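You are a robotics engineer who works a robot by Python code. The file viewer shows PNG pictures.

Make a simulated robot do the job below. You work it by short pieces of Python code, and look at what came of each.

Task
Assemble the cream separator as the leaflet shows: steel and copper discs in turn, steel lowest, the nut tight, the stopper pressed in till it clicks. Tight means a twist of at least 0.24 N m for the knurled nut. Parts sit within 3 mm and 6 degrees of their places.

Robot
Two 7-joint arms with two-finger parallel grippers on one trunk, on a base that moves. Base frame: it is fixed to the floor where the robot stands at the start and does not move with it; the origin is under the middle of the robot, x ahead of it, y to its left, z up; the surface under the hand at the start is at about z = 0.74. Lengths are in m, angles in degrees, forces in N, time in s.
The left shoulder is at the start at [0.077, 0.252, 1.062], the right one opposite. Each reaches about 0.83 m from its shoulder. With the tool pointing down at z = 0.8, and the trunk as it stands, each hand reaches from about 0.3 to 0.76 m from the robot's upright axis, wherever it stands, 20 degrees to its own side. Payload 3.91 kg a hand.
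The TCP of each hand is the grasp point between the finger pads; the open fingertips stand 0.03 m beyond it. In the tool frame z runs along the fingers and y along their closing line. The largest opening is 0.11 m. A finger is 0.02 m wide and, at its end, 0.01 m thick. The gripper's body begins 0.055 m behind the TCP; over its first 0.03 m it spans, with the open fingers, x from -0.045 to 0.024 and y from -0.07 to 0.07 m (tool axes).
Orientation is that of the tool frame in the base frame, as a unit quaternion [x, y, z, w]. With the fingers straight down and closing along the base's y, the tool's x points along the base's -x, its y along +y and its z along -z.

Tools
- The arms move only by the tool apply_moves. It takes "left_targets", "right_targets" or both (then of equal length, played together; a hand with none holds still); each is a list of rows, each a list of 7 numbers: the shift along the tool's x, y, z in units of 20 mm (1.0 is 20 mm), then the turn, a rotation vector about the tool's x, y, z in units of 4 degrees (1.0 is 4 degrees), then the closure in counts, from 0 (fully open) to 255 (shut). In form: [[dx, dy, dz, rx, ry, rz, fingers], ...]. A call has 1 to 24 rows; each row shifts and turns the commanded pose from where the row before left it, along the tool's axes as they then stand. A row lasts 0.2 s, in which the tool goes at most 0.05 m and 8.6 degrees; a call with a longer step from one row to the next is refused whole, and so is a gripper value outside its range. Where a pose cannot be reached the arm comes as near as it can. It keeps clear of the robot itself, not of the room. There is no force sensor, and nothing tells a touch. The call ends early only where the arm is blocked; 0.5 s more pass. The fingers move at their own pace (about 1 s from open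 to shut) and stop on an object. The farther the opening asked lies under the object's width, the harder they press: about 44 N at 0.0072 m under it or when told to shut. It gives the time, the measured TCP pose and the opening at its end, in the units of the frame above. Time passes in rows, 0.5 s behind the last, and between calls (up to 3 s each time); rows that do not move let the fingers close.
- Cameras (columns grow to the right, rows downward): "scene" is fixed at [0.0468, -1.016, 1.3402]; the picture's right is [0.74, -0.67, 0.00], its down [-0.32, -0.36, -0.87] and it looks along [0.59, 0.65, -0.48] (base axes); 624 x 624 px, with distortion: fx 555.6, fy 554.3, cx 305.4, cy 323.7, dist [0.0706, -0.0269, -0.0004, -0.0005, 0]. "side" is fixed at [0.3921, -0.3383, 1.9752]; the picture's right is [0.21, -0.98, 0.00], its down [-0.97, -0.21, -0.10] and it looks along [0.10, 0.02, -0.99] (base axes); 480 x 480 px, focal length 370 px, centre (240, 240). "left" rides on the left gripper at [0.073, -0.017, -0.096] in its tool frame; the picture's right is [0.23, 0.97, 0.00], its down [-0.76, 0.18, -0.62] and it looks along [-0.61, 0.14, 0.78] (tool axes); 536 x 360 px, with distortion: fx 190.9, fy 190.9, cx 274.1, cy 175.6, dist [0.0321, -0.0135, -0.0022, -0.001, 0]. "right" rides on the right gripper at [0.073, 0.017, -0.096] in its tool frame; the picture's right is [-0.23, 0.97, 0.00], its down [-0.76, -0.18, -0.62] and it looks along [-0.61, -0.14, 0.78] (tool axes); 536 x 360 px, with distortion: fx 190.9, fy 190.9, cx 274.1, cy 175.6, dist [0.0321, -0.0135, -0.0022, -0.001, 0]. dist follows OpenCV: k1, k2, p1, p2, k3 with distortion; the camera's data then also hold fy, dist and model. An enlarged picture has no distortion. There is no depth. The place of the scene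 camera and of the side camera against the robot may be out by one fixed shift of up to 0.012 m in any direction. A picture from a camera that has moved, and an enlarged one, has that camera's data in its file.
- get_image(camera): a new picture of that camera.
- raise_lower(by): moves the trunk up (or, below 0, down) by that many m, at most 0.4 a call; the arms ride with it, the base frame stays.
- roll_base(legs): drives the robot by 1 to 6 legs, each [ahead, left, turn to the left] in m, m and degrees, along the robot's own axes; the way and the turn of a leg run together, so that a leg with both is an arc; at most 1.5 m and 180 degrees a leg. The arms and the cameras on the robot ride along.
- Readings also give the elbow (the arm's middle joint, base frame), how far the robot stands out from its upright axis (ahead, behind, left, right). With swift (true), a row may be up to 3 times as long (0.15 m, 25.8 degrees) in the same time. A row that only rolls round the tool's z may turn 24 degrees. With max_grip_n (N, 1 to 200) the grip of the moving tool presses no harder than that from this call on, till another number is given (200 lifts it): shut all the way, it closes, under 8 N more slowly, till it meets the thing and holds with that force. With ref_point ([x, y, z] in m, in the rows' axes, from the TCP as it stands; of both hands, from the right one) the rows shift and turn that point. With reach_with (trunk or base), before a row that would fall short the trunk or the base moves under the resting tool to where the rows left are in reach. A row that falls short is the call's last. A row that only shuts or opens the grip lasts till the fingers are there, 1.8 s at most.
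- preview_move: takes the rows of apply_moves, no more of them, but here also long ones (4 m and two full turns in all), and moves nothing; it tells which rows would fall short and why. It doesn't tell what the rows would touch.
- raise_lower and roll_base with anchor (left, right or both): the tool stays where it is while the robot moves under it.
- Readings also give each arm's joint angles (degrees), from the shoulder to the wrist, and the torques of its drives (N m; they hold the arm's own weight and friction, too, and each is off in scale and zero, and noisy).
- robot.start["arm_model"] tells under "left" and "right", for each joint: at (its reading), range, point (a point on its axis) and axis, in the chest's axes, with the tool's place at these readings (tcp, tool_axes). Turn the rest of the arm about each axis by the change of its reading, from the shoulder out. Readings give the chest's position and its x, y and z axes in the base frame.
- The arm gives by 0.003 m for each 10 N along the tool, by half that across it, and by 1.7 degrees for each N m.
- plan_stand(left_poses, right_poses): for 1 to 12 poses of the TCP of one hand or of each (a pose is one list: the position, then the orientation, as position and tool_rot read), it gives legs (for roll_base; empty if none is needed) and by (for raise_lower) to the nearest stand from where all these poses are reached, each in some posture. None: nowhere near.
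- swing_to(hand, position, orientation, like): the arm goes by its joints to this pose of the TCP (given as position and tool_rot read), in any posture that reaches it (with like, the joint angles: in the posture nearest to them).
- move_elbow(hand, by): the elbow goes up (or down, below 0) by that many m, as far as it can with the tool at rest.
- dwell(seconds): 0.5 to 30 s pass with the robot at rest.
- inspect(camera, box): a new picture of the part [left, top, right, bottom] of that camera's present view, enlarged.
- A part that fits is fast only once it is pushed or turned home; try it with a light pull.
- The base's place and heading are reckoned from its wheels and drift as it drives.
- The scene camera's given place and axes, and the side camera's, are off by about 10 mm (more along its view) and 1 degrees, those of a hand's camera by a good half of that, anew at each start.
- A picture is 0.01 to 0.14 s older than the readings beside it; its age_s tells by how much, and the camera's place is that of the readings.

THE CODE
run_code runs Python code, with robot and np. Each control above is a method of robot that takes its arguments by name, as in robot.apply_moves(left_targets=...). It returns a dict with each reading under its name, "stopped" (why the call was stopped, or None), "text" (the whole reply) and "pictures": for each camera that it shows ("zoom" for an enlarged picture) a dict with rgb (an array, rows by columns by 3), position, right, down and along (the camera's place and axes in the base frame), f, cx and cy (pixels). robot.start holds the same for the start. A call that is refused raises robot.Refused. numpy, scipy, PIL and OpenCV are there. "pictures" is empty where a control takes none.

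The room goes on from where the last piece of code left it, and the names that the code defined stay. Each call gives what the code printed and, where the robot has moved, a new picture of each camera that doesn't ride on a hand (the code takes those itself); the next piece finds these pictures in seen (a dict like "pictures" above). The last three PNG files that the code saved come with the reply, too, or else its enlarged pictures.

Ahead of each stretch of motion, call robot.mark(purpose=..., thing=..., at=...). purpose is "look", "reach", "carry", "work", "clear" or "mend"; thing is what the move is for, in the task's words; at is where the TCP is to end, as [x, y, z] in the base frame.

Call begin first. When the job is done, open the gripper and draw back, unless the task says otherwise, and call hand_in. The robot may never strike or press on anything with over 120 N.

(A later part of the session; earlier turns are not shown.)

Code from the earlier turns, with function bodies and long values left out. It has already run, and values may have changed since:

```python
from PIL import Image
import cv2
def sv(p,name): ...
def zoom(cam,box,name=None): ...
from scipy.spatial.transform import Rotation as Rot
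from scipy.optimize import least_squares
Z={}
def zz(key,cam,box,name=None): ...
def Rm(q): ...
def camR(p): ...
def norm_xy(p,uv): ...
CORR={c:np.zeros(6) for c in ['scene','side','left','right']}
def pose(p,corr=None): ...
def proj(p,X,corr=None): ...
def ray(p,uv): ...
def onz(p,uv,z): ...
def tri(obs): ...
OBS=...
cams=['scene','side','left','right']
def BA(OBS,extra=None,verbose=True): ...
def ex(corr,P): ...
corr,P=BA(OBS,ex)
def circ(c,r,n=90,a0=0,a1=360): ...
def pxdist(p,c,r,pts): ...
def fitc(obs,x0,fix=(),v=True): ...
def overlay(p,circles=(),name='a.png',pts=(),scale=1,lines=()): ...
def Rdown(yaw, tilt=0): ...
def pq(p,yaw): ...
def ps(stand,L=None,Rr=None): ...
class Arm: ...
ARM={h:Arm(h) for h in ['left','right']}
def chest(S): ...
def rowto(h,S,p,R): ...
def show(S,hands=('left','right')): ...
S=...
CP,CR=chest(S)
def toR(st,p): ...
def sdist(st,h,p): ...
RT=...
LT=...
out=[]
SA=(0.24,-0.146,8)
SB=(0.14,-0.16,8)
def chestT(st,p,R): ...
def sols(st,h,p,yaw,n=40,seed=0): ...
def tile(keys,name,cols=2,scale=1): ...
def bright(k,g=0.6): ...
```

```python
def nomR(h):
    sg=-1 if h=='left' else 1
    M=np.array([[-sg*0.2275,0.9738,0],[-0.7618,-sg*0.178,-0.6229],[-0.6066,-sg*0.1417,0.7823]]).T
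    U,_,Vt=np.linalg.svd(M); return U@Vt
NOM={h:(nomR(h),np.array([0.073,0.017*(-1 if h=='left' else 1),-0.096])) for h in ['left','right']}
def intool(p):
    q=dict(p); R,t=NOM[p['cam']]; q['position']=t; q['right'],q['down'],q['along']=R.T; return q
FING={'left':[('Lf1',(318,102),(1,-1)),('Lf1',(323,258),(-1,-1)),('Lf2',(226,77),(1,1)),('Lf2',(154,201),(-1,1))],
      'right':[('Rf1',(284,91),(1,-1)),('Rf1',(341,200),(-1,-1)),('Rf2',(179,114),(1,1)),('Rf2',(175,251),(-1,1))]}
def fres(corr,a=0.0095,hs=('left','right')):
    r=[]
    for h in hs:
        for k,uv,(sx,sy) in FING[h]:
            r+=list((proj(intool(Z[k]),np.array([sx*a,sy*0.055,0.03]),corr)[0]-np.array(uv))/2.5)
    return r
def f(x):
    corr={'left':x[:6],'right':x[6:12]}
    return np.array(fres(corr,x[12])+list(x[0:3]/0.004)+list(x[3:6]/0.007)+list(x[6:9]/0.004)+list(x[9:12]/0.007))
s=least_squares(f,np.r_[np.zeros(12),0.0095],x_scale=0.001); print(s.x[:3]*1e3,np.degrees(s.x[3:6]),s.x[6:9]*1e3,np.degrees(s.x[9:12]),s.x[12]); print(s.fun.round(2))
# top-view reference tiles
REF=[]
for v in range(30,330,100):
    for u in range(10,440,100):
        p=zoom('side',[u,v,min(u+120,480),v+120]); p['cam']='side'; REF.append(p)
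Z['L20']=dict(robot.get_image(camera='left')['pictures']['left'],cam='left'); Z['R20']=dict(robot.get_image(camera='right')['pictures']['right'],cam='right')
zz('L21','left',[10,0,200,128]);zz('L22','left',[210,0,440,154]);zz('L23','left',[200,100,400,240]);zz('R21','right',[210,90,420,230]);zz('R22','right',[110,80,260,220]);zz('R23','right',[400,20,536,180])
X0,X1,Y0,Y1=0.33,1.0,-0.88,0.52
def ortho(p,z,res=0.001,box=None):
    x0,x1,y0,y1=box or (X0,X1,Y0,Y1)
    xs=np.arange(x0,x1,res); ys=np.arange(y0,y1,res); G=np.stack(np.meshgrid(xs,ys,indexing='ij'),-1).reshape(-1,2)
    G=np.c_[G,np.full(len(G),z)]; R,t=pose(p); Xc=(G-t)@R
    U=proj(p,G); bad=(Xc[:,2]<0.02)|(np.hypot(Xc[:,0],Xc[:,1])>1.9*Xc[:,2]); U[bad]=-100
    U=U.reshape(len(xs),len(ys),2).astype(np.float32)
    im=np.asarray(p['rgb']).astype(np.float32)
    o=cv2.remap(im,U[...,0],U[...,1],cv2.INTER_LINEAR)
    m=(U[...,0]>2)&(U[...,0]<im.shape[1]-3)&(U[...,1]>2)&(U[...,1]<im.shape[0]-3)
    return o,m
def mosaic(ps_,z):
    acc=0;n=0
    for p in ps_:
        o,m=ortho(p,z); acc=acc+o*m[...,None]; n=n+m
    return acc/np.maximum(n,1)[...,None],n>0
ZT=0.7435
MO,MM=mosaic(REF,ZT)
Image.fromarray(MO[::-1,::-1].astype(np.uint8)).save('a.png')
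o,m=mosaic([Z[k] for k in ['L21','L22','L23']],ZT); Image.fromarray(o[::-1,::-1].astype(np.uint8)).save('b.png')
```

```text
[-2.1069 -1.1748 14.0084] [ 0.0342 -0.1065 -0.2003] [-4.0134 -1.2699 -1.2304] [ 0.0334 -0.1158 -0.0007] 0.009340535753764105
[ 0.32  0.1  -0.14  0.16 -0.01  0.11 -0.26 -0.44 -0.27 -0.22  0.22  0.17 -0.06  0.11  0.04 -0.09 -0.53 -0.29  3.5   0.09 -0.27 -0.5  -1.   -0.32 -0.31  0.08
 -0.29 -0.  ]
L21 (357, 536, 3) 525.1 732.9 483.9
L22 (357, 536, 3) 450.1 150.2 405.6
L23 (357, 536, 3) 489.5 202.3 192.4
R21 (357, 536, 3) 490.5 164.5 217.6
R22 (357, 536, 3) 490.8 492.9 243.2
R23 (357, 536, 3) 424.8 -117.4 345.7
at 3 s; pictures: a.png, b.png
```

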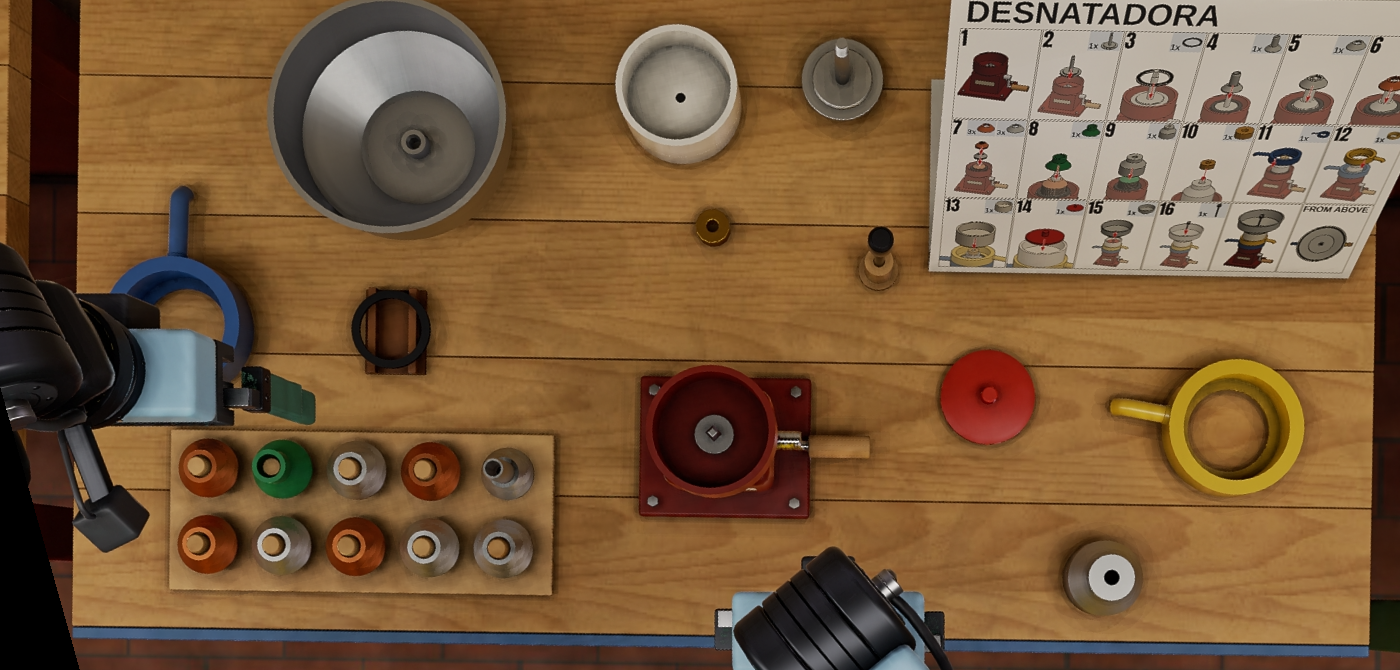

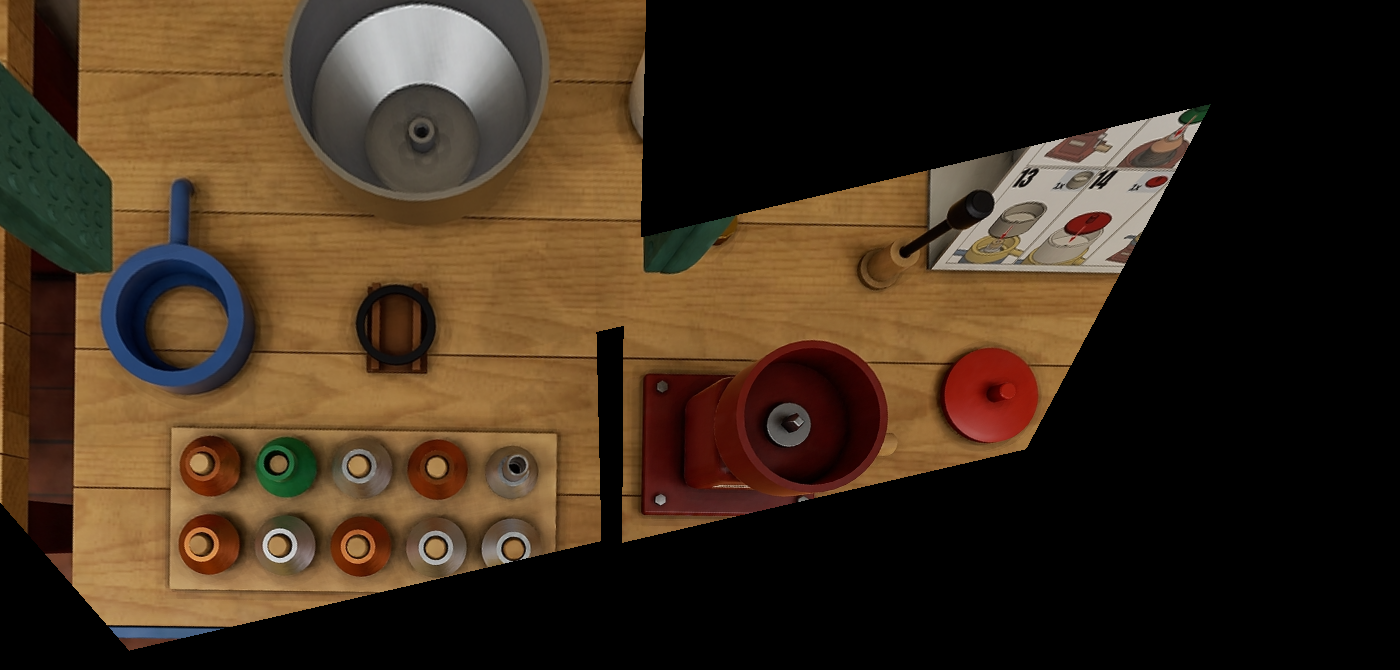

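```python
def pose(p,corr=None):
    c=(corr or CORR)[p['cam']]
    R=camR(p); t=np.array(p['position'],float)
    t=t+R@c[:3]; R=R@Rot.from_rotvec(c[3:6]).as_matrix()
    if p.get('T') is not None:   # world correction (R,t): X_w = R X_o + t
        Rw,tw=p['T']; R=Rw@R; t=Rw@t+tw
    return R,t
def hp(o):
    g=np.log(o[...,0]*0.4+o[...,1]*0.5+o[...,2]*0.1+5).astype(np.float32)
    return cv2.GaussianBlur(g,(0,0),0.9)-cv2.GaussianBlur(g,(0,0),5)
def wood(o):
    o=cv2.GaussianBlur(o.astype(np.float32),(0,0),2)+1; a=o[...,1]/o[...,0]; b=o[...,2]/o[...,0]
    return (a>0.58)&(a<0.86)&(b>0.17)&(b<0.62)&(o[...,0]>60)&(a-b>0.17)
def geo_mask():
    xs=np.arange(X0,X1,0.001); ys=np.arange(Y0,Y1,0.001); GX,GY=np.meshgrid(xs,ys,indexing='ij')
    m=(GX>0.385)&(GX<0.98)&(GY>-0.83)&(GY<0.43)
    m&=~((GX<0.58)&(GY>-0.045)&(GY<0.365))
    m&=~((GX>0.52)&(GX<0.58)&(GY>-0.36)&(GY<-0.25))
    m&=~(np.hypot(GX-0.73,GY+0.36)<0.035)
    return m
GM=geo_mask()
def setref():
    global MO,MM,MH,MW,REFCORR,REFZ
    MO,MM=mosaic(REF,ZT); MH=hp(MO); MW=wood(MO)&MM&GM; REFCORR={'side':CORR['side'].copy()}; REFZ=ZT
def tmatch(p,sr=8,w=40,stride=24,thr=0.55):
    o,m=ortho(p,ZT); Hh=hp(o); Wm=wood(o)&m; out=[]
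    for i in range(sr,Hh.shape[0]-w-sr,stride):
        for j in range(sr,Hh.shape[1]-w-sr,stride):
            if Wm[i:i+w,j:j+w].mean()<0.97 or not m[i-3:i+w+3,j-3:j+w+3].all() or MW[i:i+w,j:j+w].mean()<0.97: continue
            c=cv2.matchTemplate(MH[i-sr:i+w+sr,j-sr:j+w+sr],Hh[i:i+w,j:j+w],cv2.TM_CCOEFF_NORMED)
            a,b=np.unravel_index(c.argmax(),c.shape)
            if c[a,b]<thr or a in(0,2*sr) or b in(0,2*sr): continue
            ca=2*c[a,b]-c[a-1,b]-c[a+1,b]; cb=2*c[a,b]-c[a,b-1]-c[a,b+1]
            da=(c[a+1,b]-c[a-1,b])/(2*ca); db=(c[a,b+1]-c[a,b-1])/(2*cb)
            Xp=np.array([X0+(i+(w-1)/2)*0.001,Y0+(j+(w-1)/2)*0.001,ZT]); Xr=Xp+np.array([a+da-sr,b+db-sr,0])*0.001
            out.append((*norm_xy(p,proj(p,Xp))[0],*norm_xy(Z['side'],proj(Z['side'],Xr))[0],0.0003*np.sqrt(0.15/ca)+0.0001,0.0003*np.sqrt(0.15/cb)+0.0001,*(Xr-Xp)[:2]))
    return np.array(out).reshape(-1,8)
def plane_pts(Rt,xy,z):
    R,t=Rt; d=np.c_[xy,np.ones(len(xy))]@R.T; return t+d*((z-t[2])/d[:,2])[:,None]
setref()
TM={}
for k in ['S1','S2','S3','S4','S5','L1','L2','L3','R1','R2','R3','L21','L22','L23','R21','R22','R23']:
    TM[k]=tmatch(Z[k]); m=TM[k]
    print(k,len(m),np.median(m[:,6:],0)*1e3 if len(m) else '',np.std(m[:,6:],0)*1e3 if len(m) else '',np.median(m[:,4:6],0)*1e3 if len(m) else '')
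```

```text
S1 19 [0.9425 1.2756] [0.9356 2.3468] [0.3135 0.7842]
S2 18 [-0.2332 -0.3057] [0.5069 0.8689] [0.2739 0.7618]
S3 35 [0.1608 0.2708] [0.7489 1.2735] [0.2819 0.6688]
S4 82 [1.6544 2.3092] [0.6104 2.0963] [0.2965 0.8016]
S5 15 [-0.9292 -0.9501] [0.363  0.8288] [0.2627 0.6404]
L1 16 [ 0.4594 -0.1884] [0.2877 0.7789] [0.2936 0.6874]
L2 24 [-0.1145  1.1556] [0.1936 1.3855] [0.2784 0.6851]
L3 105 [-0.9906  1.118 ] [0.8975 0.8471] [0.2816 0.7172]
R1 80 [ 1.6264 -0.1583] [0.7629 0.8886] [0.2994 0.8125]
R2 93 [ 1.4541 -0.9328] [0.6821 1.6904] [0.3211 0.8185]
R3 39 [-0.1453  0.0359] [0.479  1.1616] [0.3261 0.7893]
L21 43 [-0.9417 -0.939 ] [0.2063 1.1923] [0.2869 0.6709]
L22 56 [-1.3098  0.7334] [0.2776 1.5288] [0.2816 0.713 ]
L23 104 [-2.02    0.5089] [0.756  1.3114] [0.2798 0.7213]
R21 111 [-1.9475 -1.3461] [0.5179 0.7262] [0.3133 0.7478]
R22 109 [-1.3851 -2.028 ] [0.4663 1.5656] [0.3304 0.8144]
R23 57 [-3.8545 -2.0601] [0.854  0.8603] [0.3224 0.7868]
at 3 s; pictures: none, as the robot has not moved
```

```python
GRP={'L1':'a','L2':'a','L3':'a','R1':'b','R2':'b','R3':'b','L21':'c','L22':'c','L23':'c','R21':'d','R22':'d','R23':'d'}
def Tfrom(v,c):
    Rw=Rot.from_rotvec(v[3:6]).as_matrix(); return Rw, v[:3]+c-Rw@c
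def BA2(verbose=True):
    global ZT,P
    names=list(OBS); X0_=np.array([tri(OBS[n]) for n in names]); gs=sorted(set(GRP.values()))
    def unpack(x):
        corr={c:x[6*i:6*i+6] for i,c in enumerate(cams)}
        g={n:x[25+6*i:31+6*i] for i,n in enumerate(gs)}
        for k,n in GRP.items(): Z[k]['T']=Tfrom(g[n],np.array(Z[k]['position']))
        return corr,x[24],g,x[25+6*len(gs):].reshape(-1,3)
    def res(x):
        corr,zt,g,X=unpack(x); r=[]
        for n,Pn in zip(names,X):
            for k,uv in OBS[n]: r+=list((proj(Z[k],Pn,corr)[0]-np.array(uv))/0.8)
        for c in cams:
            s=(np.array([0.007,0.007,0.015]),np.radians(0.7)) if c in('scene','side') else (np.array([0.004,0.004,0.01]),np.radians(0.4))
            r+=list(corr[c][:3]/s[0])+list(corr[c][3:]/s[1])
        for n in gs: r+=list(g[n][:3]/0.001)+list(g[n][3:]/np.radians(0.12))
        r+=ex(corr,dict(zip(names,X)))+list(np.array(fres(corr,0.0093))*2)
        ps_=pose(Z['side'],corr)
        for k,m in TM.items():
            if len(m): r+=list(((plane_pts(pose(Z[k],corr),m[:,:2],zt)-plane_pts(ps_,m[:,2:4],zt))[:,:2]/m[:,4:6]/1.5).ravel())
        return np.array(r)
    s=least_squares(res,np.concatenate([np.concatenate([CORR[c] for c in cams]),[ZT],np.zeros(6*len(gs)),X0_.ravel()]),x_scale=0.001,loss='soft_l1',f_scale=2)
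    corr,zt,g,X=unpack(s.x); P=dict(zip(names,X)); CORR.update(corr); ZT=zt
    for c in cams: print(c,corr[c][:3]*1000,np.degrees(corr[c][3:]))
    print('zt',zt,'rms',np.sqrt(np.mean(s.fun**2)))
    for n in gs: print(n,g[n][:3]*1000,np.degrees(g[n][3:]))
    for n in names: print(n,P[n],[ (k,tuple(np.round(proj(Z[k],P[n],corr)[0]-uv,1))) for k,uv in OBS[n]])
BA2(); setref()
for k in TM:
    m=tmatch(Z[k]); print(k,len(m),np.median(m[:,6:],0)*1e3,np.std(m[:,6:],0)*1e3)
```

```text
scene [-2.9786 -6.5328 11.478 ] [-0.4272 -0.838  -0.677 ]
side [-0.9348 -9.6363  1.285 ] [-0.8543  0.1692 -0.217 ]
left [-0.6974 -1.0178 14.0247] [ 0.0843 -0.6331 -0.2515]
right [-3.2663 -1.6909 -1.2796] [-0.1315 -0.3547 -0.1299]
zt 0.7401928460062861 rms 0.6496613586911887
a [ 0.0996 -1.6287 -0.3048] [ 0.0532 -0.0471 -0.056 ]
b [0.5454 0.9935 0.5345] [-0.0684 -0.0887  0.0885]
c [-0.0179  0.2735 -0.484 ] [-0.062   0.0398 -0.1353]
d [-0.8532 -0.065   0.1628] [-0.0499  0.0662  0.1263]
bA [ 0.4999 -0.1395  0.7552] [('S2', (-0.2, 0.1)), ('T2', (-0.2, -0.4)), ('L1', (-0.6, 0.5)), ('R1', (-0.6, -0.8)), ('R3', (0.6, -0.2))]
bB [ 0.4974 -0.2793  0.7553] [('S2', (-0.1, 0.1)), ('T2', (0.1, -0.2)), ('R1', (0.0, 0.0))]
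bC [ 0.6072 -0.2813  0.7552] [('S2', (-0.1, -0.2)), ('T2', (-0.1, -0.2)), ('R1', (-0.6, -0.4))]
bD [ 0.6097 -0.142   0.7552] [('T2', (-0.0, -0.6)), ('L1', (-0.0, -0.7))]
tip [ 0.553  -0.2108  0.8583] [('S2', (-1.6, 1.3)), ('T7', (0.0, -0.8)), ('L1', (-0.6, -0.1)), ('R1', (-0.8, 0.2)), ('R3', (1.2, 1.2))]
dist [0.5274 0.0042 0.7991] [('S1', (-1.3, -0.0)), ('T1', (0.9, 0.2)), ('L2', (0.1, 1.0)), ('R3', (-0.3, 0.2))]
n1 [0.4525 0.0054 0.7828] [('S1', (-0.3, 0.2)), ('T1', (-0.9, -0.5)), ('L2', (-0.5, -0.3)), ('R3', (-0.0, 0.6))]
n2 [0.4533 0.0768 0.7832] [('S1', (0.2, 1.0)), ('T1', (0.1, 0.1)), ('L2', (0.1, 0.0)), ('R3', (0.6, 0.4))]
n3 [0.455  0.1496 0.7828] [('S1', (-0.3, -0.0)), ('T1', (-0.8, -0.5)), ('L2', (-1.0, -0.2))]
n4 [0.4557 0.2212 0.7834] [('S1', (-0.1, 1.1)), ('T1', (-0.9, 0.2)), ('L2', (-0.5, 0.5))]
n5 [0.4571 0.2941 0.7825] [('S1', (-0.7, -0.9)), ('L2', (-0.8, 0.1))]
f2 [0.5281 0.0763 0.7829] [('S1', (-0.7, 0.1)), ('T1', (-0.6, 0.0)), ('L2', (-0.3, 0.0)), ('R3', (-0.4, 0.8))]
f3 [0.5298 0.1479 0.7829] [('S1', (-0.4, 1.0)), ('T1', (-0.0, -0.1)), ('L2', (-0.7, 0.2)), ('R3', (0.9, 0.8))]
f5 [0.5314 0.2924 0.7828] [('S1', (-0.2, -0.2)), ('L2', (-0.2, 0.0))]
nut [ 0.7703 -0.1997  0.7545] [('S3', (-0.2, 0.0)), ('T3', (-0.2, -0.2)), ('R1', (-0.7, 0.2))]
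hood [ 0.4229 -0.5829  0.8007] [('S4', (-0.1, 0.1)), ('T4', (0.2, 0.3)), ('R2', (0.3, 0.4))]
float [ 0.6027 -0.4712  0.7649] [('S4', (0.2, -0.5)), ('T4', (0.1, -0.3)), ('R2', (0.0, -0.8)), ('R1', (-0.3, -0.4))]
spin [ 0.9132 -0.3273  0.837 ] [('S3', (0.6, -0.1)), ('T6', (-0.3, 0.2))]
stop [ 0.7301 -0.3628  0.8513] [('S3', (-0.3, 0.1)), ('T3', (0.3, -0.3))]
tank [0.8478 0.0896 0.7665] [('T5', (-0.2, -0.2)), ('L3', (-0.2, -0.2))]
S1 20 [ 0.0701 -0.0992] [0.137  0.3479]
S2 19 [-0.0305  0.0506] [0.173  0.2494]
S3 33 [-0.036   0.1555] [0.1423 0.7376]
S4 84 [-0.0711  0.114 ] [0.1825 1.2839]
S5 17 [-0.0842  0.0564] [0.1544 0.289 ]
L1 15 [-0.0063 -0.0602] [0.0749 0.3429]
L2 26 [ 0.0921 -0.0149] [0.2942 1.8795]
L3 110 [-0.0766  0.0162] [0.6867 1.1292]
R1 73 [-0.0939  0.0745] [0.2506 0.3021]
R2 91 [ 0.0264 -0.0387] [0.1683 1.1999]
R3 42 [-0.1399 -0.1813] [0.2757 1.0809]
L21 38 [-0.0205 -0.0991] [0.0687 0.2127]
L22 54 [ 0.1145 -0.0776] [0.205  1.5731]
L23 114 [-0.0785 -0.1222] [0.1372 0.8768]
R21 112 [-0.0995  0.0755] [0.2368 0.8103]
R22 111 [ 0.0216 -0.0659] [0.1385 0.8511]
R23 65 [ 0.058  -0.1494] [0.3016 1.5927]
at 3 s; pictures: none, as the robot has not moved
```

```python
C={}
def F(n,obs,x0,fix=()):
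    print('%-16s'%n,end=' '); C[n]=fitc(obs,x0,fix); return C[n]
H=P['tip'][:2].copy()
F('ho',[('S2',[(126,190),(424,168),(275,114),(275,247)]),('T2',[(85,214),(303,214),(194,108),(194,322)]),('L1',[(42,45),(245,262),(311,205)])],[*H,0.874,0.058])
F('hi',[('S2',[(140,187),(410,170),(275,121),(275,238)]),('T2',[(97,214),(292,214),(194,119),(194,312)])],[*H,0.874,0.052])
F('collar',[('T7',[(170,235),(308,235),(239,167),(239,303)]),('L1',[(191,125),(266,150),(216,99),(242,175)])],[*H,0.845,0.017])
F('bo',[('T6',[(123,235),(358,235),(240,346),(200,127)]),('S3',[(478,304),(510,272),(500,332)])],[*P['spin'][:2],0.76,0.04])
F('bi',[('T6',[(158,230),(324,230),(240,311),(215,151)]),('S3',[(501,298),(520,277),(520,319)])],[*P['spin'][:2],0.763,0.028])
F('ro',[('T1',[(271,128),(356,128),(313,86),(313,170)]),('S2',[(44,105),(194,93),(120,68)]),('L3',[(177,88),(256,88),(216,51),(216,124)])],[0.668,0.117,0.758,0.038])
F('ri',[('T1',[(281,128),(345,128),(313,96),(313,160)]),('S2',[(60,102),(178,94),(120,122)]),('L3',[(186,88),(246,88),(216,116)])],[0.668,0.117,0.758,0.03])
n1=P['n1'];D=P['dist'];hd=P['hood']
F('d_r',[('S6',[(63,392),(286,368),(175,435),(110,428)]),('T1',[(342,383),(406,383),(374,351),(374,416)])],[*n1[:2],0.761,0.029])
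F('d_t',[('S6',[(104,337),(228,323),(166,360)]),('T1',[(351,383),(387,383),(369,365),(369,400)])],[*n1[:2],0.776,0.016])
F('d_h',[('S6',[(121,335),(210,325),(166,352)]),('T1',[(357,383),(381,383),(369,371),(369,394)])],[*n1[:2],0.776,0.0115])
F('di_r',[('S6',[(337,343),(528,322),(432,376)]),('T1',[(370,306),(427,306),(398,278),(398,333)])],[*D[:2],0.75,0.026])
F('di_i',[('S6',[(384,175),(440,169),(412,159),(412,186)])],[*D,0.0075],fix=(2,))
F('di_c',[('S6',[(372,292),(482,281),(428,314)])],[*C['di_r'][:2],0.764,0.015],fix=(0,1))
h_t=F('h_t',[('S7',[(165,152),(436,152),(301,55),(301,249)]),('T4',[(166,320),(217,320),(191,295),(191,346)])],[*hd,0.022])
F('h_n',[('S7',[(301,303)])],h_t-[0,0,0.012,0],fix=(0,1,3))
h_s=F('h_s',[('S7',[(79,290),(523,290),(301,451)])],[*h_t[:2],0.772,0.037],fix=(0,1))
F('h_b',[('S7',[(301,591)])],h_s-[0,0,0.03,0],fix=(0,1,3))
F('g_t',[('S8',[(72,314),(148,309),(110,298),(110,327)]),('T1',[(131,243),(170,243),(150,223),(150,262)]),('L2',[(303,207),(340,207),(321,189),(322,226)])],[0.53,0.22,0.79,0.016])
F('g_r',[('S8',[(52,378),(186,365),(120,402)]),('T1',[(194,250),(163,279)]),('L2',[(281,205),(349,195),(320,164),(310,235)])],[0.53,0.22,0.76,0.029])
nu=F('nu',[('S3',[(111,313),(184,311),(147,296),(147,330)]),('T3',[(111,316),(159,316),(135,292),(135,339)])],[*P['nut'],0.016])
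F('nu_b',[('S3',[(147,356)])],nu-[0,0,0.012,0],fix=(0,1,3))
ch=F('ch',[('S3',[(176,140),(414,137),(295,89),(295,189)]),('T3',[(45,120),(213,120),(129,38),(129,201)])],[0.892,-0.17,0.796,0.058])
F('ch_i',[('S3',[(188,140),(401,137),(295,94),(295,183)]),('T3',[(54,120),(204,120),(129,47),(129,192)])],ch-[0,0,0,.006])
F('ch_b',[('S3',[(295,282)])],ch-[0,0,0.05,0],fix=(0,1,3))
F('fl',[('S4',[(118,150),(261,148),(190,105),(190,193)]),('T4',[(46,97),(149,97),(98,46),(98,148)])],[*P['float'][:2],0.748,0.047])
ye=F('ye',[('S4',[(336,335),(593,360),(452,257),(470,442)]),('T4',[(285,188),(434,188),(360,114),(360,262)])],[0.57,-0.71,0.776,0.066])
F('ye_i',[('S4',[(363,338),(563,355),(455,274),(468,420)]),('T4',[(302,188),(417,188),(360,131),(360,246)])],ye-[0,0,0,.014])
F('ye_b',[('S4',[(470,483)])],ye-[0,0,0.03,0],fix=(0,1,3))
tk=F('tk',[('S5',[(60,222),(547,210),(300,128),(300,301)]),('T5',[(223,130),(441,130),(332,24),(332,236)]),('L3',[(48,255),(256,258),(150,188),(155,330)])],[0.85,0.09,0.835,0.11])
F('tk_f',[('T5',[(301,164),(405,164),(353,114),(353,213)]),('L3',[(114,218),(205,222),(160,250)])],[*tk[:2],0.75,0.055])
zz('S9','scene',[365,265,425,335],'a.png'); zz('Ln','left',[245,155,277,177],'b.png'); zz('S10','scene',[205,285,250,325],'c.png')
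```

```text
ho               [ 0.5537 -0.2105  0.8739  0.0576] rms 0.76
hi               [ 0.553  -0.2116  0.875   0.0519] rms 0.65
collar           [ 0.5532 -0.2106  0.8444  0.0178] rms 0.83
bo               [ 0.9126 -0.3277  0.7595  0.0397] rms 0.6
bi               [ 0.9123 -0.3274  0.7629  0.0284] rms 0.78
ro               [0.6685 0.1161 0.7573 0.0384] rms 0.65
ri               [0.6683 0.1158 0.758  0.0296] rms 0.62
d_r              [0.4526 0.005  0.7621 0.0287] rms 1.38
d_t              [0.4524 0.0052 0.7767 0.0159] rms 0.25
d_h              [0.4523 0.0053 0.7766 0.0113] rms 0.86
di_r             [0.5267 0.0033 0.751  0.0258] rms 0.5
di_i             [0.5279 0.0053 0.7991 0.0076] rms 0.96
di_c             [0.5267 0.0033 0.7644 0.0149] rms 0.02
h_t              [ 0.423  -0.5833  0.8008  0.022 ] rms 0.2
h_n              [ 0.423  -0.5833  0.7891  0.022 ] rms 0.0
h_s              [ 0.423  -0.5833  0.772   0.0367] rms 0.96
h_b              [ 0.423  -0.5833  0.7401  0.0367] rms 0.0
g_t              [0.5302 0.2183 0.7907 0.0162] rms 0.98
g_r              [0.5314 0.2227 0.7586 0.0293] rms 0.73
nu               [ 0.7707 -0.1997  0.754   0.0168] rms 0.26
nu_b             [ 0.7707 -0.1997  0.7407  0.0168] rms 0.0
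ch               [ 0.8917 -0.1703  0.7961  0.0578] rms 0.23
ch_i             [ 0.8915 -0.1702  0.7962  0.0516] rms 0.32
ch_b             [ 0.8917 -0.1703  0.7471  0.0578] rms 0.0
fl               [ 0.6032 -0.4714  0.748   0.0468] rms 0.28
ye               [ 0.5694 -0.7101  0.7765  0.066 ] rms 0.53
ye_i             [ 0.5687 -0.7101  0.7768  0.0514] rms 0.94
ye_b             [ 0.5694 -0.7101  0.7477  0.066 ] rms 0.0
tk               [0.8493 0.0906 0.8343 0.1092] rms 0.68
tk_f             [0.8505 0.0916 0.7489 0.0552] rms 0.45
S9 (624, 624, 3) 4952.4 -485.0 523.1
Ln (357, 536, 3) 2788.4 459.3 318.9
S10 (624, 624, 3) 7724.6 1392.6 571.9
at 3 s; pictures: a.png, b.png, c.png
```

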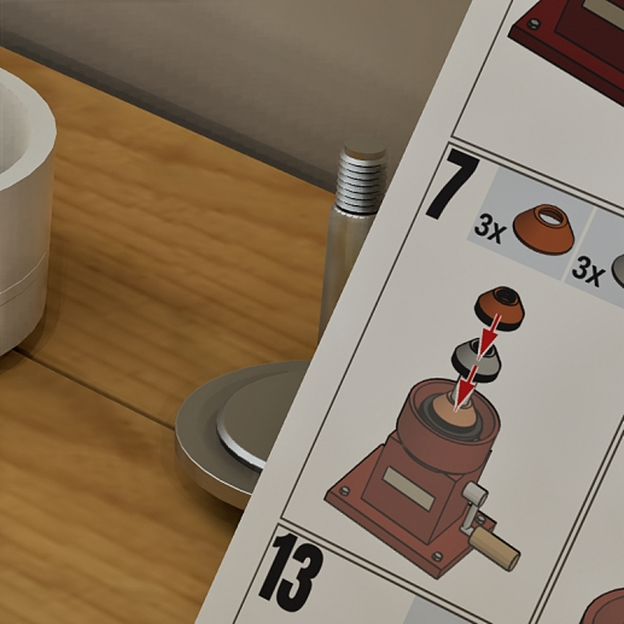

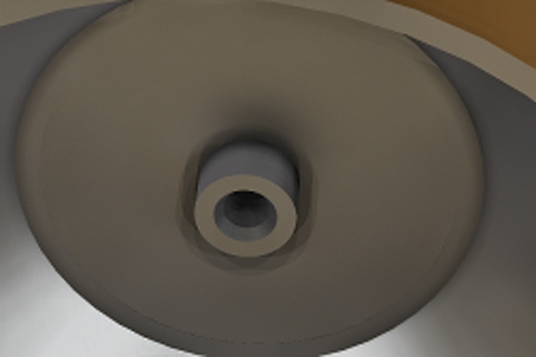

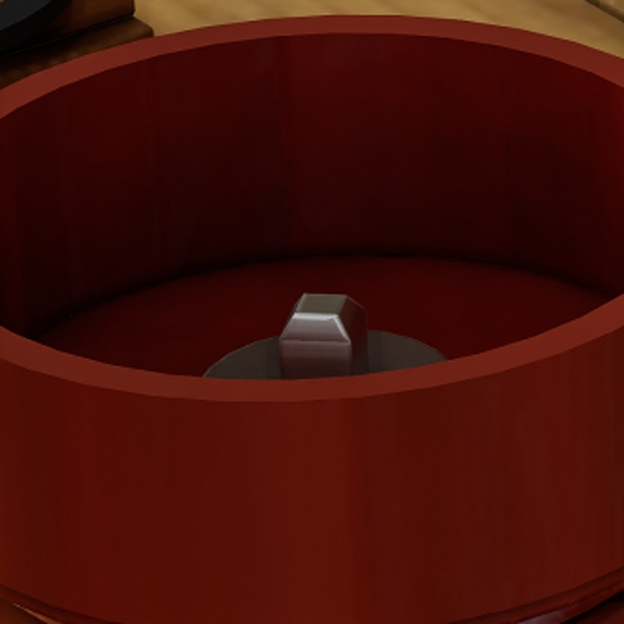

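```python
SA=(0.245,-0.10,8); SB=(0.14,-0.13,8)
for nm,st,p,yaw in [('sw',SA,(0.80,-0.30,1.05),-75),('base',SA,(0.913,-0.327,0.83),-90),('HB',SB,(0.553,-0.211,0.94),0)]:
    for q0 in ([110,25,-100,80,90,-80,120],[130,22,-125,80,110,-60,120]):
        q,e=ARM['right'].ik(*chestT(st,p,Rdown(yaw)),q0); print(nm,q.round(),round(e,4),(CP+CR@ARM['right'].fk(q,True)[2][3]).round(3))
print(ps(SB,L=[((0.553,-0.211,0.9),0),((0.553,-0.211,1.0),0),((0.453,0.077,0.785),0),((0.453,0.15,0.83),0),((0.668,0.116,0.785),0)],Rr=[((0.553,-0.211,0.94),0),((0.553,-0.211,0.94),90),((0.553,-0.211,1.22),0),((0.423,-0.583,0.815),0),((0.77,-0.2,0.775),0)]))
```

```text
sw [127.  49. -94.  96.  99. -94. 131.] 0.0 [ 0.294 -0.482  1.213]
sw [ 150.   42. -128.   96.  115.  -76.  125.] 0.0002 [ 0.28  -0.458  1.302]
base [104.  33. -99.  56.  91. -73. 121.] 0.0001 [ 0.348 -0.407  1.108]
base [ 117.   28. -129.   56.  116.  -61.  118.] 0.0002 [ 0.362 -0.387  1.158]
HB [ 117.   39. -100.  123.   88.  -82.   92.] 0.0001 [ 0.335 -0.437  1.173]
HB [ 140.   31. -125.  123.   98.  -61.   91.] 0.0001 [ 0.333 -0.402  1.275]
([[0.075, 0.0, 0.0]], 0.0)
at 3 s; pictures: scene, side
```

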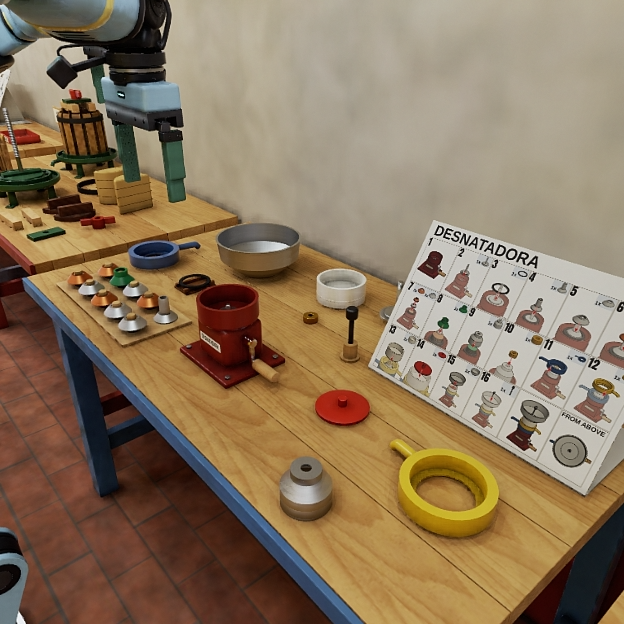

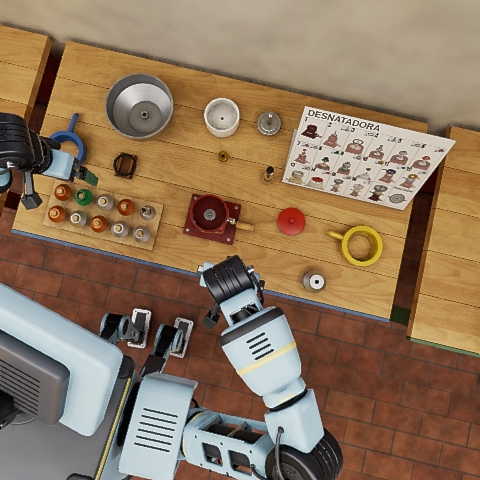

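```python
for st in [(0.14,-0.13,8),(0.16,-0.14,8)]:
    print(st)
    for v in [((0.553,-0.211,0.9),0),((0.553,-0.211,1.1),0),((0.553,-0.211,0.9),-50),((0.453,0.005,0.785),0),((0.453,0.077,0.785),0),((0.453,0.15,0.83),0),((0.668,0.116,0.785),0),((0.668,0.26,0.785),0)]: print(' L',v,ps(st,L=[v]))
    for v in [((0.553,-0.211,0.94),0),((0.553,-0.211,0.94),90),((0.553,-0.211,1.22),0),((0.423,-0.583,0.815),0),((0.77,-0.2,0.775),0),((0.57,-0.65,0.79),0),((0.73,-0.363,0.86),0)]: print(' R',v,ps(st,Rr=[v]),round(sdist(st,'right',v[0]),3))
```

```text
(0.14, -0.13, 8)
 L ((0.553, -0.211, 0.9), 0) ([], -0.1)
 L ((0.553, -0.211, 1.1), 0) ([[0.075, 0.0, 0.0]], 0.0)
 L ((0.553, -0.211, 0.9), -50) ([], -0.1)
 L ((0.453, 0.005, 0.785), 0) ([], 0.0)
 L ((0.453, 0.077, 0.785), 0) ([], 0.0)
 L ((0.453, 0.15, 0.83), 0) ([], 0.0)
 L ((0.668, 0.116, 0.785), 0) ([], -0.1)
 L ((0.668, 0.26, 0.785), 0) ([], -0.1)
 R ((0.553, -0.211, 0.94), 0) ([], 0.0) 0.361
 R ((0.553, -0.211, 0.94), 90) ([], 0.0) 0.361
 R ((0.553, -0.211, 1.22), 0) ([], 0.0) 0.436
 R ((0.423, -0.583, 0.815), 0) ([], 0.0) 0.326
 R ((0.77, -0.2, 0.775), 0) ([[0.075, 0.0, 0.0]], -0.1) 0.599
 R ((0.57, -0.65, 0.79), 0) ([], 0.0) 0.475
 R ((0.73, -0.363, 0.86), 0) ([], 0.0) 0.511
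(0.16, -0.14, 8)
 L ((0.553, -0.211, 0.9), 0) ([], 0.0)
 L ((0.553, -0.211, 1.1), 0) ([], 0.0)
 L ((0.553, -0.211, 0.9), -50) ([], 0.0)
 L ((0.453, 0.005, 0.785), 0) ([], 0.0)
 L ((0.453, 0.077, 0.785), 0) ([], 0.0)
 L ((0.453, 0.15, 0.83), 0) ([], 0.0)
 L ((0.668, 0.116, 0.785), 0) ([], -0.1)
 L ((0.668, 0.26, 0.785), 0) ([], -0.1)
 R ((0.553, -0.211, 0.94), 0) ([], 0.0) 0.348
 R ((0.553, -0.211, 0.94), 90) ([], 0.0) 0.348
 R ((0.553, -0.211, 1.22), 0) ([], 0.0) 0.425
 R ((0.423, -0.583, 0.815), 0) ([], 0.0) 0.308
 R ((0.77, -0.2, 0.775), 0) ([[0.075, 0.0, 0.0]], 0.0) 0.584
 R ((0.57, -0.65, 0.79), 0) ([], 0.0) 0.455
 R ((0.73, -0.363, 0.86), 0) ([], 0.0) 0.492
at 3 s; pictures: scene, side
```

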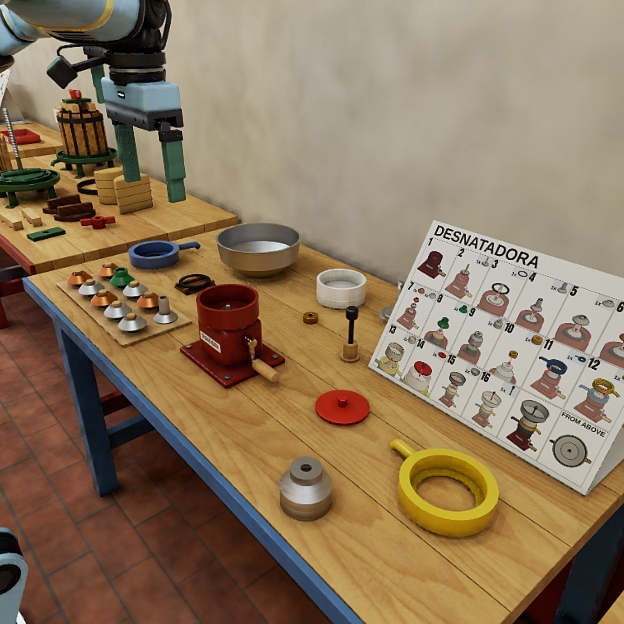

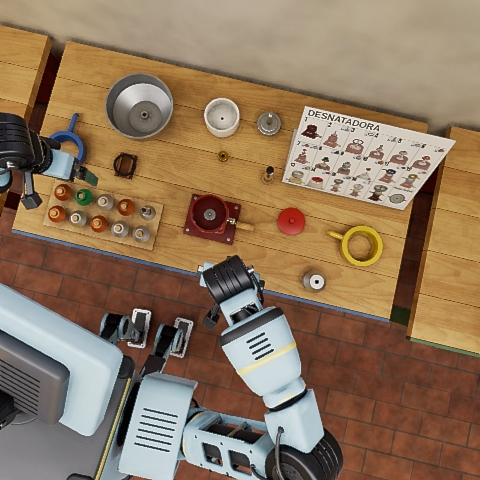

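```python
SB=(0.155,-0.135,8)
pr=toR(SA,(0.80,-0.30,1.05))+[0.0024,0.0035,0]
robot.mark(purpose='reach',thing='bowl base with spindle',at=[0.913,-0.327,0.83])
try:
    S=robot.swing_to(hand='right',position=[float(v) for v in pr],orientation=pq(pr,-83)[3:],like=[150,42,-128,96,115,-76,125])
    print(S['text'])
except robot.Refused as e: print('ref',e)
```

```text
t: 9.2
left_position: [0.5254, 0.0772, 1.2054]
left_tool_rot: [-0.001, 1.0, -0.001, 0.001]
left_grip_width: 0.1099
left_joint angles: [130.0, 14.7, -71.6, 72.7, -81.2, 115.3, -117.4]
left_joint torques: [18.23, -0.04, 3.94, -0.26, 0.19, 0.08, 0.14]
left_elbow: [0.3728, 0.3086, 1.2578]
right_position: [0.5246, -0.2719, 1.0499]
right_tool_rot: [0.662, 0.749, 0.001, -0.002]
right_grip_width: 0.1101
right_joint angles: [147.7, 42.8, -124.4, 95.7, 113.4, -78.3, 126.1]
right_joint torques: [16.29, -3.33, 7.75, -3.79, 0.04, 0.16, 0.01]
right_elbow: [0.2837, -0.4642, 1.2919]
trunk travel left (down, up): [-0.425, 0.089]
robot x, y, heading: [0.0024, 0.0035, -0.2]
stands out: [0.595, 0.281, 0.386, 0.54]
chest position: [0.0383, -0.0, 1.1694]
chest axes: [[0.9111, 0.0, -0.4122], [0.0, 1.0, 0.0], [0.4122, 0.0, 0.9111]]
at 9 s; pictures: scene, side
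```

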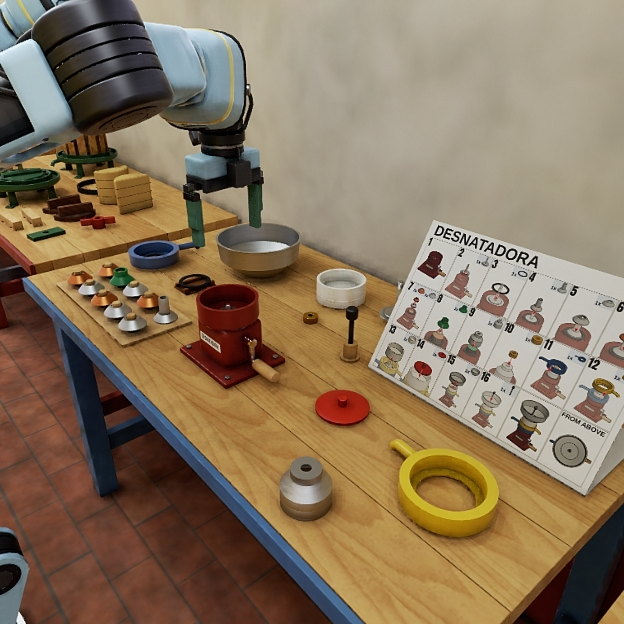

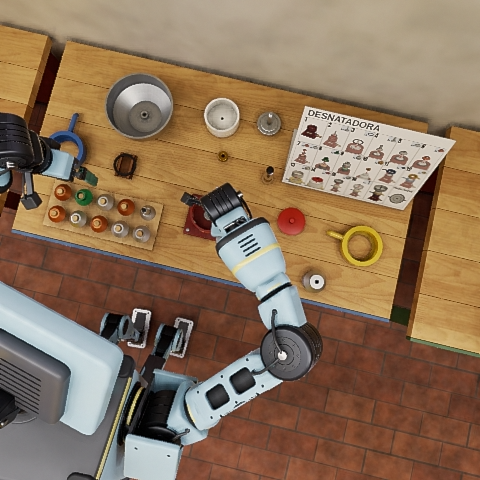

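```python
TWO=(np.eye(3),np.zeros(3))   # world from odometry
def snap(h,box=None):
    p=zoom(h,box) if box is not None else robot.get_image(camera=h)['pictures'][h]
    p=dict(p); p['cam']=h
    if h in('left','right'): p['T']=TWO
    return p
def tcp_of(p):
    h=p['cam']; Rn,tn=NOM[h]; R=camR(p)@Rn.T; t=np.array(p['position'])-R@tn
    if p.get('T') is not None: R=p['T'][0]@R; t=p['T'][0]@t+p['T'][1]
    return t,R
def ypr(R):
    return np.degrees(np.arctan2(-R[0,1],R[1,1])), np.degrees(np.arcsin(R[0,2])), np.degrees(np.arcsin(R[1,2]))
LOC=[]
def locate(h,sr=8,sp=0.003,sa=0.3,boxes=None,v=True,extra=None):
    boxes=boxes or [[0,0,200,133],[168,0,368,133],[336,0,536,133],[0,100,200,233],[168,100,368,233],[336,100,536,233]]
    pics=[snap(h,b) for b in boxes]; c=pose(pics[0])[1]; T0=TWO
    def comp(x):
        Rw,tw=Tfrom(x,c); return (Rw@T0[0],Rw@T0[1]+tw)
    x=np.zeros(6)
    for it in range(2):
        m=np.vstack([tmatch(p,sr=sr if it==0 else 4) for p in pics])
        Xr=plane_pts(pose(Z['side']),m[:,2:4],ZT)
        def res(x):
            p=pics[0]; p['T']=comp(x)
            r=list(((plane_pts(pose(p),m[:,:2],ZT)-Xr)[:,:2]/m[:,4:6]).ravel())+list(x[:3]/sp)+list(x[3:]/np.radians(sa))
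            if extra: r+=list(extra(p['T']))
            return np.array(r)
        s=least_squares(res,x,x_scale=0.001,loss='cauchy',f_scale=1.5); x=s.x
        for p in pics: p['T']=comp(x)
    T=comp(x); t,R=tcp_of(pics[0]); q=dict(pics[0]); q['T']=None; to,Ro=tcp_of(q)
    LOC.append(dict(h=h,m=m,pic={k:v_ for k,v_ in q.items() if k!='rgb'},T=T,stand=STAND,t=t,R=R,to=to,Ro=Ro))
    if v: print('locate',h,'n',len(m),'med',np.median(np.abs(s.fun)).round(2),'d',(x[:3]*1e3).round(1),np.degrees(x[3:]).round(2),'tcpW',t,np.round(ypr(R),2),'tcpO',to)
    return T,t,R
STAND=0
T,t,R=locate('right'); print(S['right_position'])
T,t,R=locate('left'); print(S['left_position'])
pr1=toR(SA,(0.913,-0.327,0.92))+[0.0024,0.0035,0]; pr2=toR(SA,(0.913,-0.327,0.83))+[0.0024,0.0035,0]
r1=rowto('right',S,pr1,Rdown(-98)); print(robot.preview_move(right_targets=[r1,[0,0,0.09/0.02,0,0,0,0]])['text'])
```

```text
locate right n 162 med 0.13 d [1.4 1.9 0.7] [-0.02  0.07  0.16] tcpW [ 0.5251 -0.2717  1.051 ] [-82.82  -0.2    0.12] tcpO [ 0.5236 -0.2735  1.0502]
[0.5246, -0.2719, 1.0499]
locate left n 223 med 0.19 d [-0.1 -1.9 -0.3] [ 0.02 -0.08 -0.06] tcpW [0.5242 0.0757 1.2057] [ 0.01  0.16 -0.08] tcpO [0.5242 0.0776 1.2059]
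[0.5254, 0.0772, 1.2054]
every row is in reach
at 9 s; pictures: scene, side, 168_zoom.png, 169_zoom.png, 170_zoom.png
```

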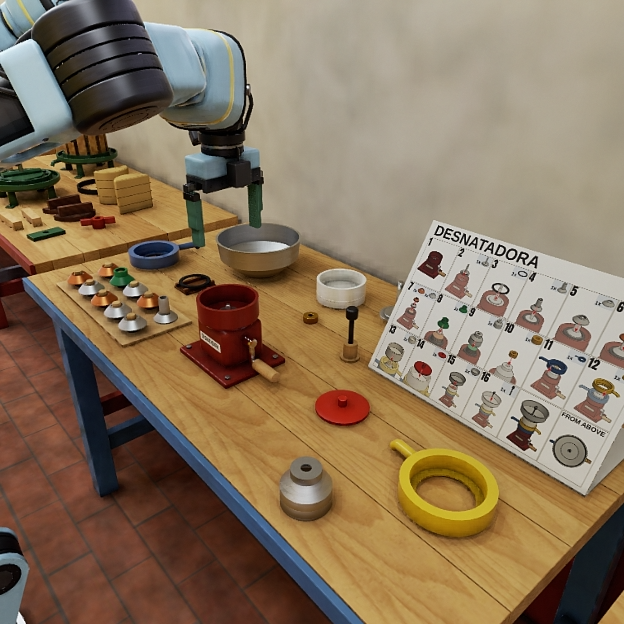

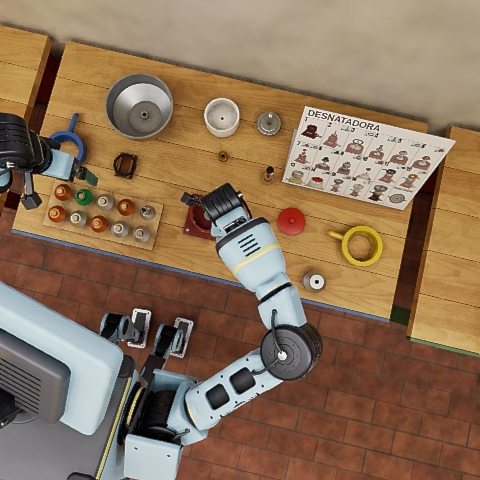

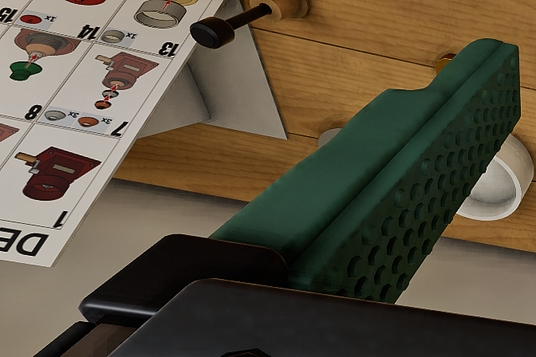

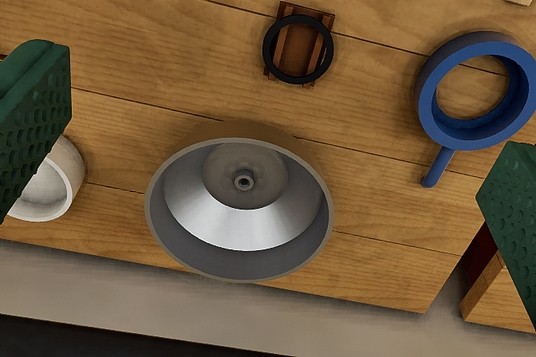

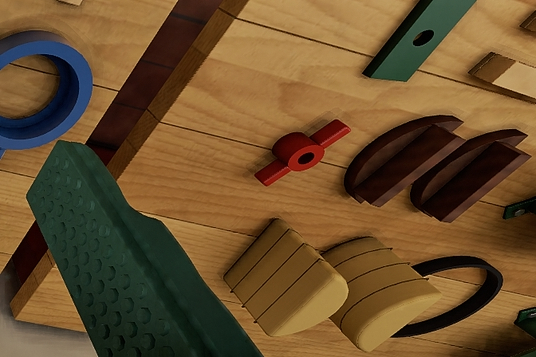

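```python
def leg_to(st,S):
    x,y,hd_=S['robot x, y, heading']; dh=st[2]-hd_
    d=Rot.from_euler('z',-(hd_+dh/2),degrees=True).as_matrix()@np.array([st[0]-x,st[1]-y,0])
    return [float(d[0]),float(d[1]),float(dh)]
l=leg_to(SA,S); print(l)
S=robot.roll_base(legs=[l]); print(S['text']); STAND=1
```

```text
[0.23499862346166464, -0.11976083237487435, 8.2]
t: 11.7
left_position: [0.7544, 0.0502, 1.206]
left_tool_rot: [-0.073, 0.997, -0.001, 0.001]
left_grip_width: 0.1099
left_joint angles: [130.0, 14.7, -71.6, 72.9, -81.2, 115.3, -117.4]
left_joint torques: [18.54, 0.51, 4.7, -0.72, 0.32, 0.25, 0.13]
left_elbow: [0.5717, 0.2583, 1.2627]
right_position: [0.8037, -0.2958, 1.05]
right_tool_rot: [0.605, 0.796, 0.001, 0.0]
right_grip_width: 0.1101
right_joint angles: [147.8, 42.8, -124.4, 96.0, 113.1, -78.2, 126.3]
right_joint torques: [16.78, -2.63, 7.8, -3.7, 0.08, 0.13, 0.05]
right_elbow: [0.5952, -0.5172, 1.2937]
trunk travel left (down, up): [-0.423, 0.092]
robot x, y, heading: [0.2454, -0.1062, 8.6]
stands out: [0.594, 0.281, 0.386, 0.54]
chest position: [0.2843, -0.0967, 1.1694]
chest axes: [[0.9015, 0.1325, -0.412], [-0.1455, 0.9894, -0.0001], [0.4076, 0.06, 0.9112]]
at 12 s; pictures: scene, side
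```

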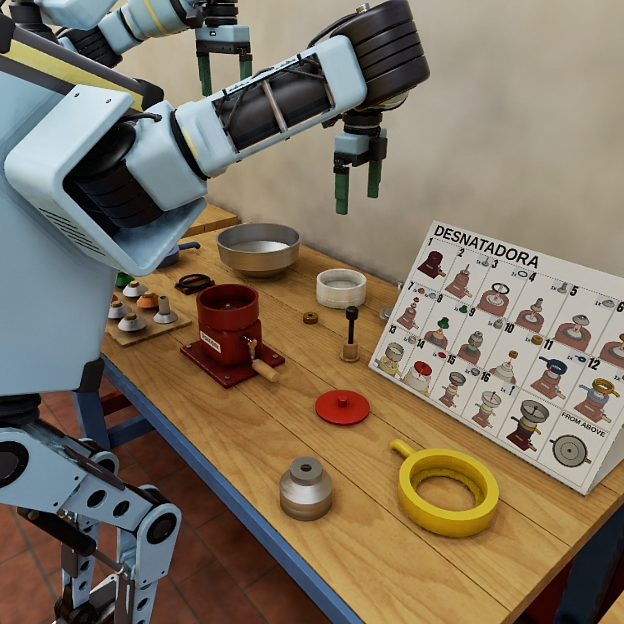

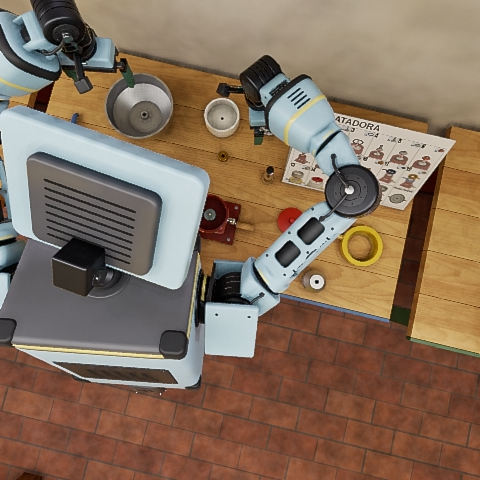

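```python
Tr,tr,Rr=locate('right',sr=14,sp=0.01,sa=1); Tl,tl,Rl=locate('left',sr=14,sp=0.01,sa=1)
print(S['right_position'],np.round(ypr(Rm(S['right_tool_rot'])),2),S['left_position'],np.round(ypr(Rm(S['left_tool_rot'])),2))
p=snap('right'); p['T']=Tr; overlay(p,[C['bo'],C['bi'],[*P['spin'],0.005],C['ch'],C['nu']],'a.png',scale=2)
```

```text
locate right n 146 med 0.2 d [-3.6  2.1  1.5] [ 0.05 -0.05  0.07] tcpW [ 0.8015 -0.2939  1.0512] [-74.46   0.03   0.04] tcpO [ 0.805  -0.2961  1.0497]
locate left n 153 med 0.17 d [-4.   1.1 -0.1] [-0.11  0.   -0.22] tcpW [0.7507 0.0499 1.2053] [ 8.23  0.18 -0.09] tcpO [0.7546 0.0493 1.2054]
[0.8037, -0.2958, 1.05] [-74.47   0.07   0.09] [0.7544, 0.0502, 1.206] [ 8.38  0.12 -0.11]
at 12 s; pictures: a.png
```

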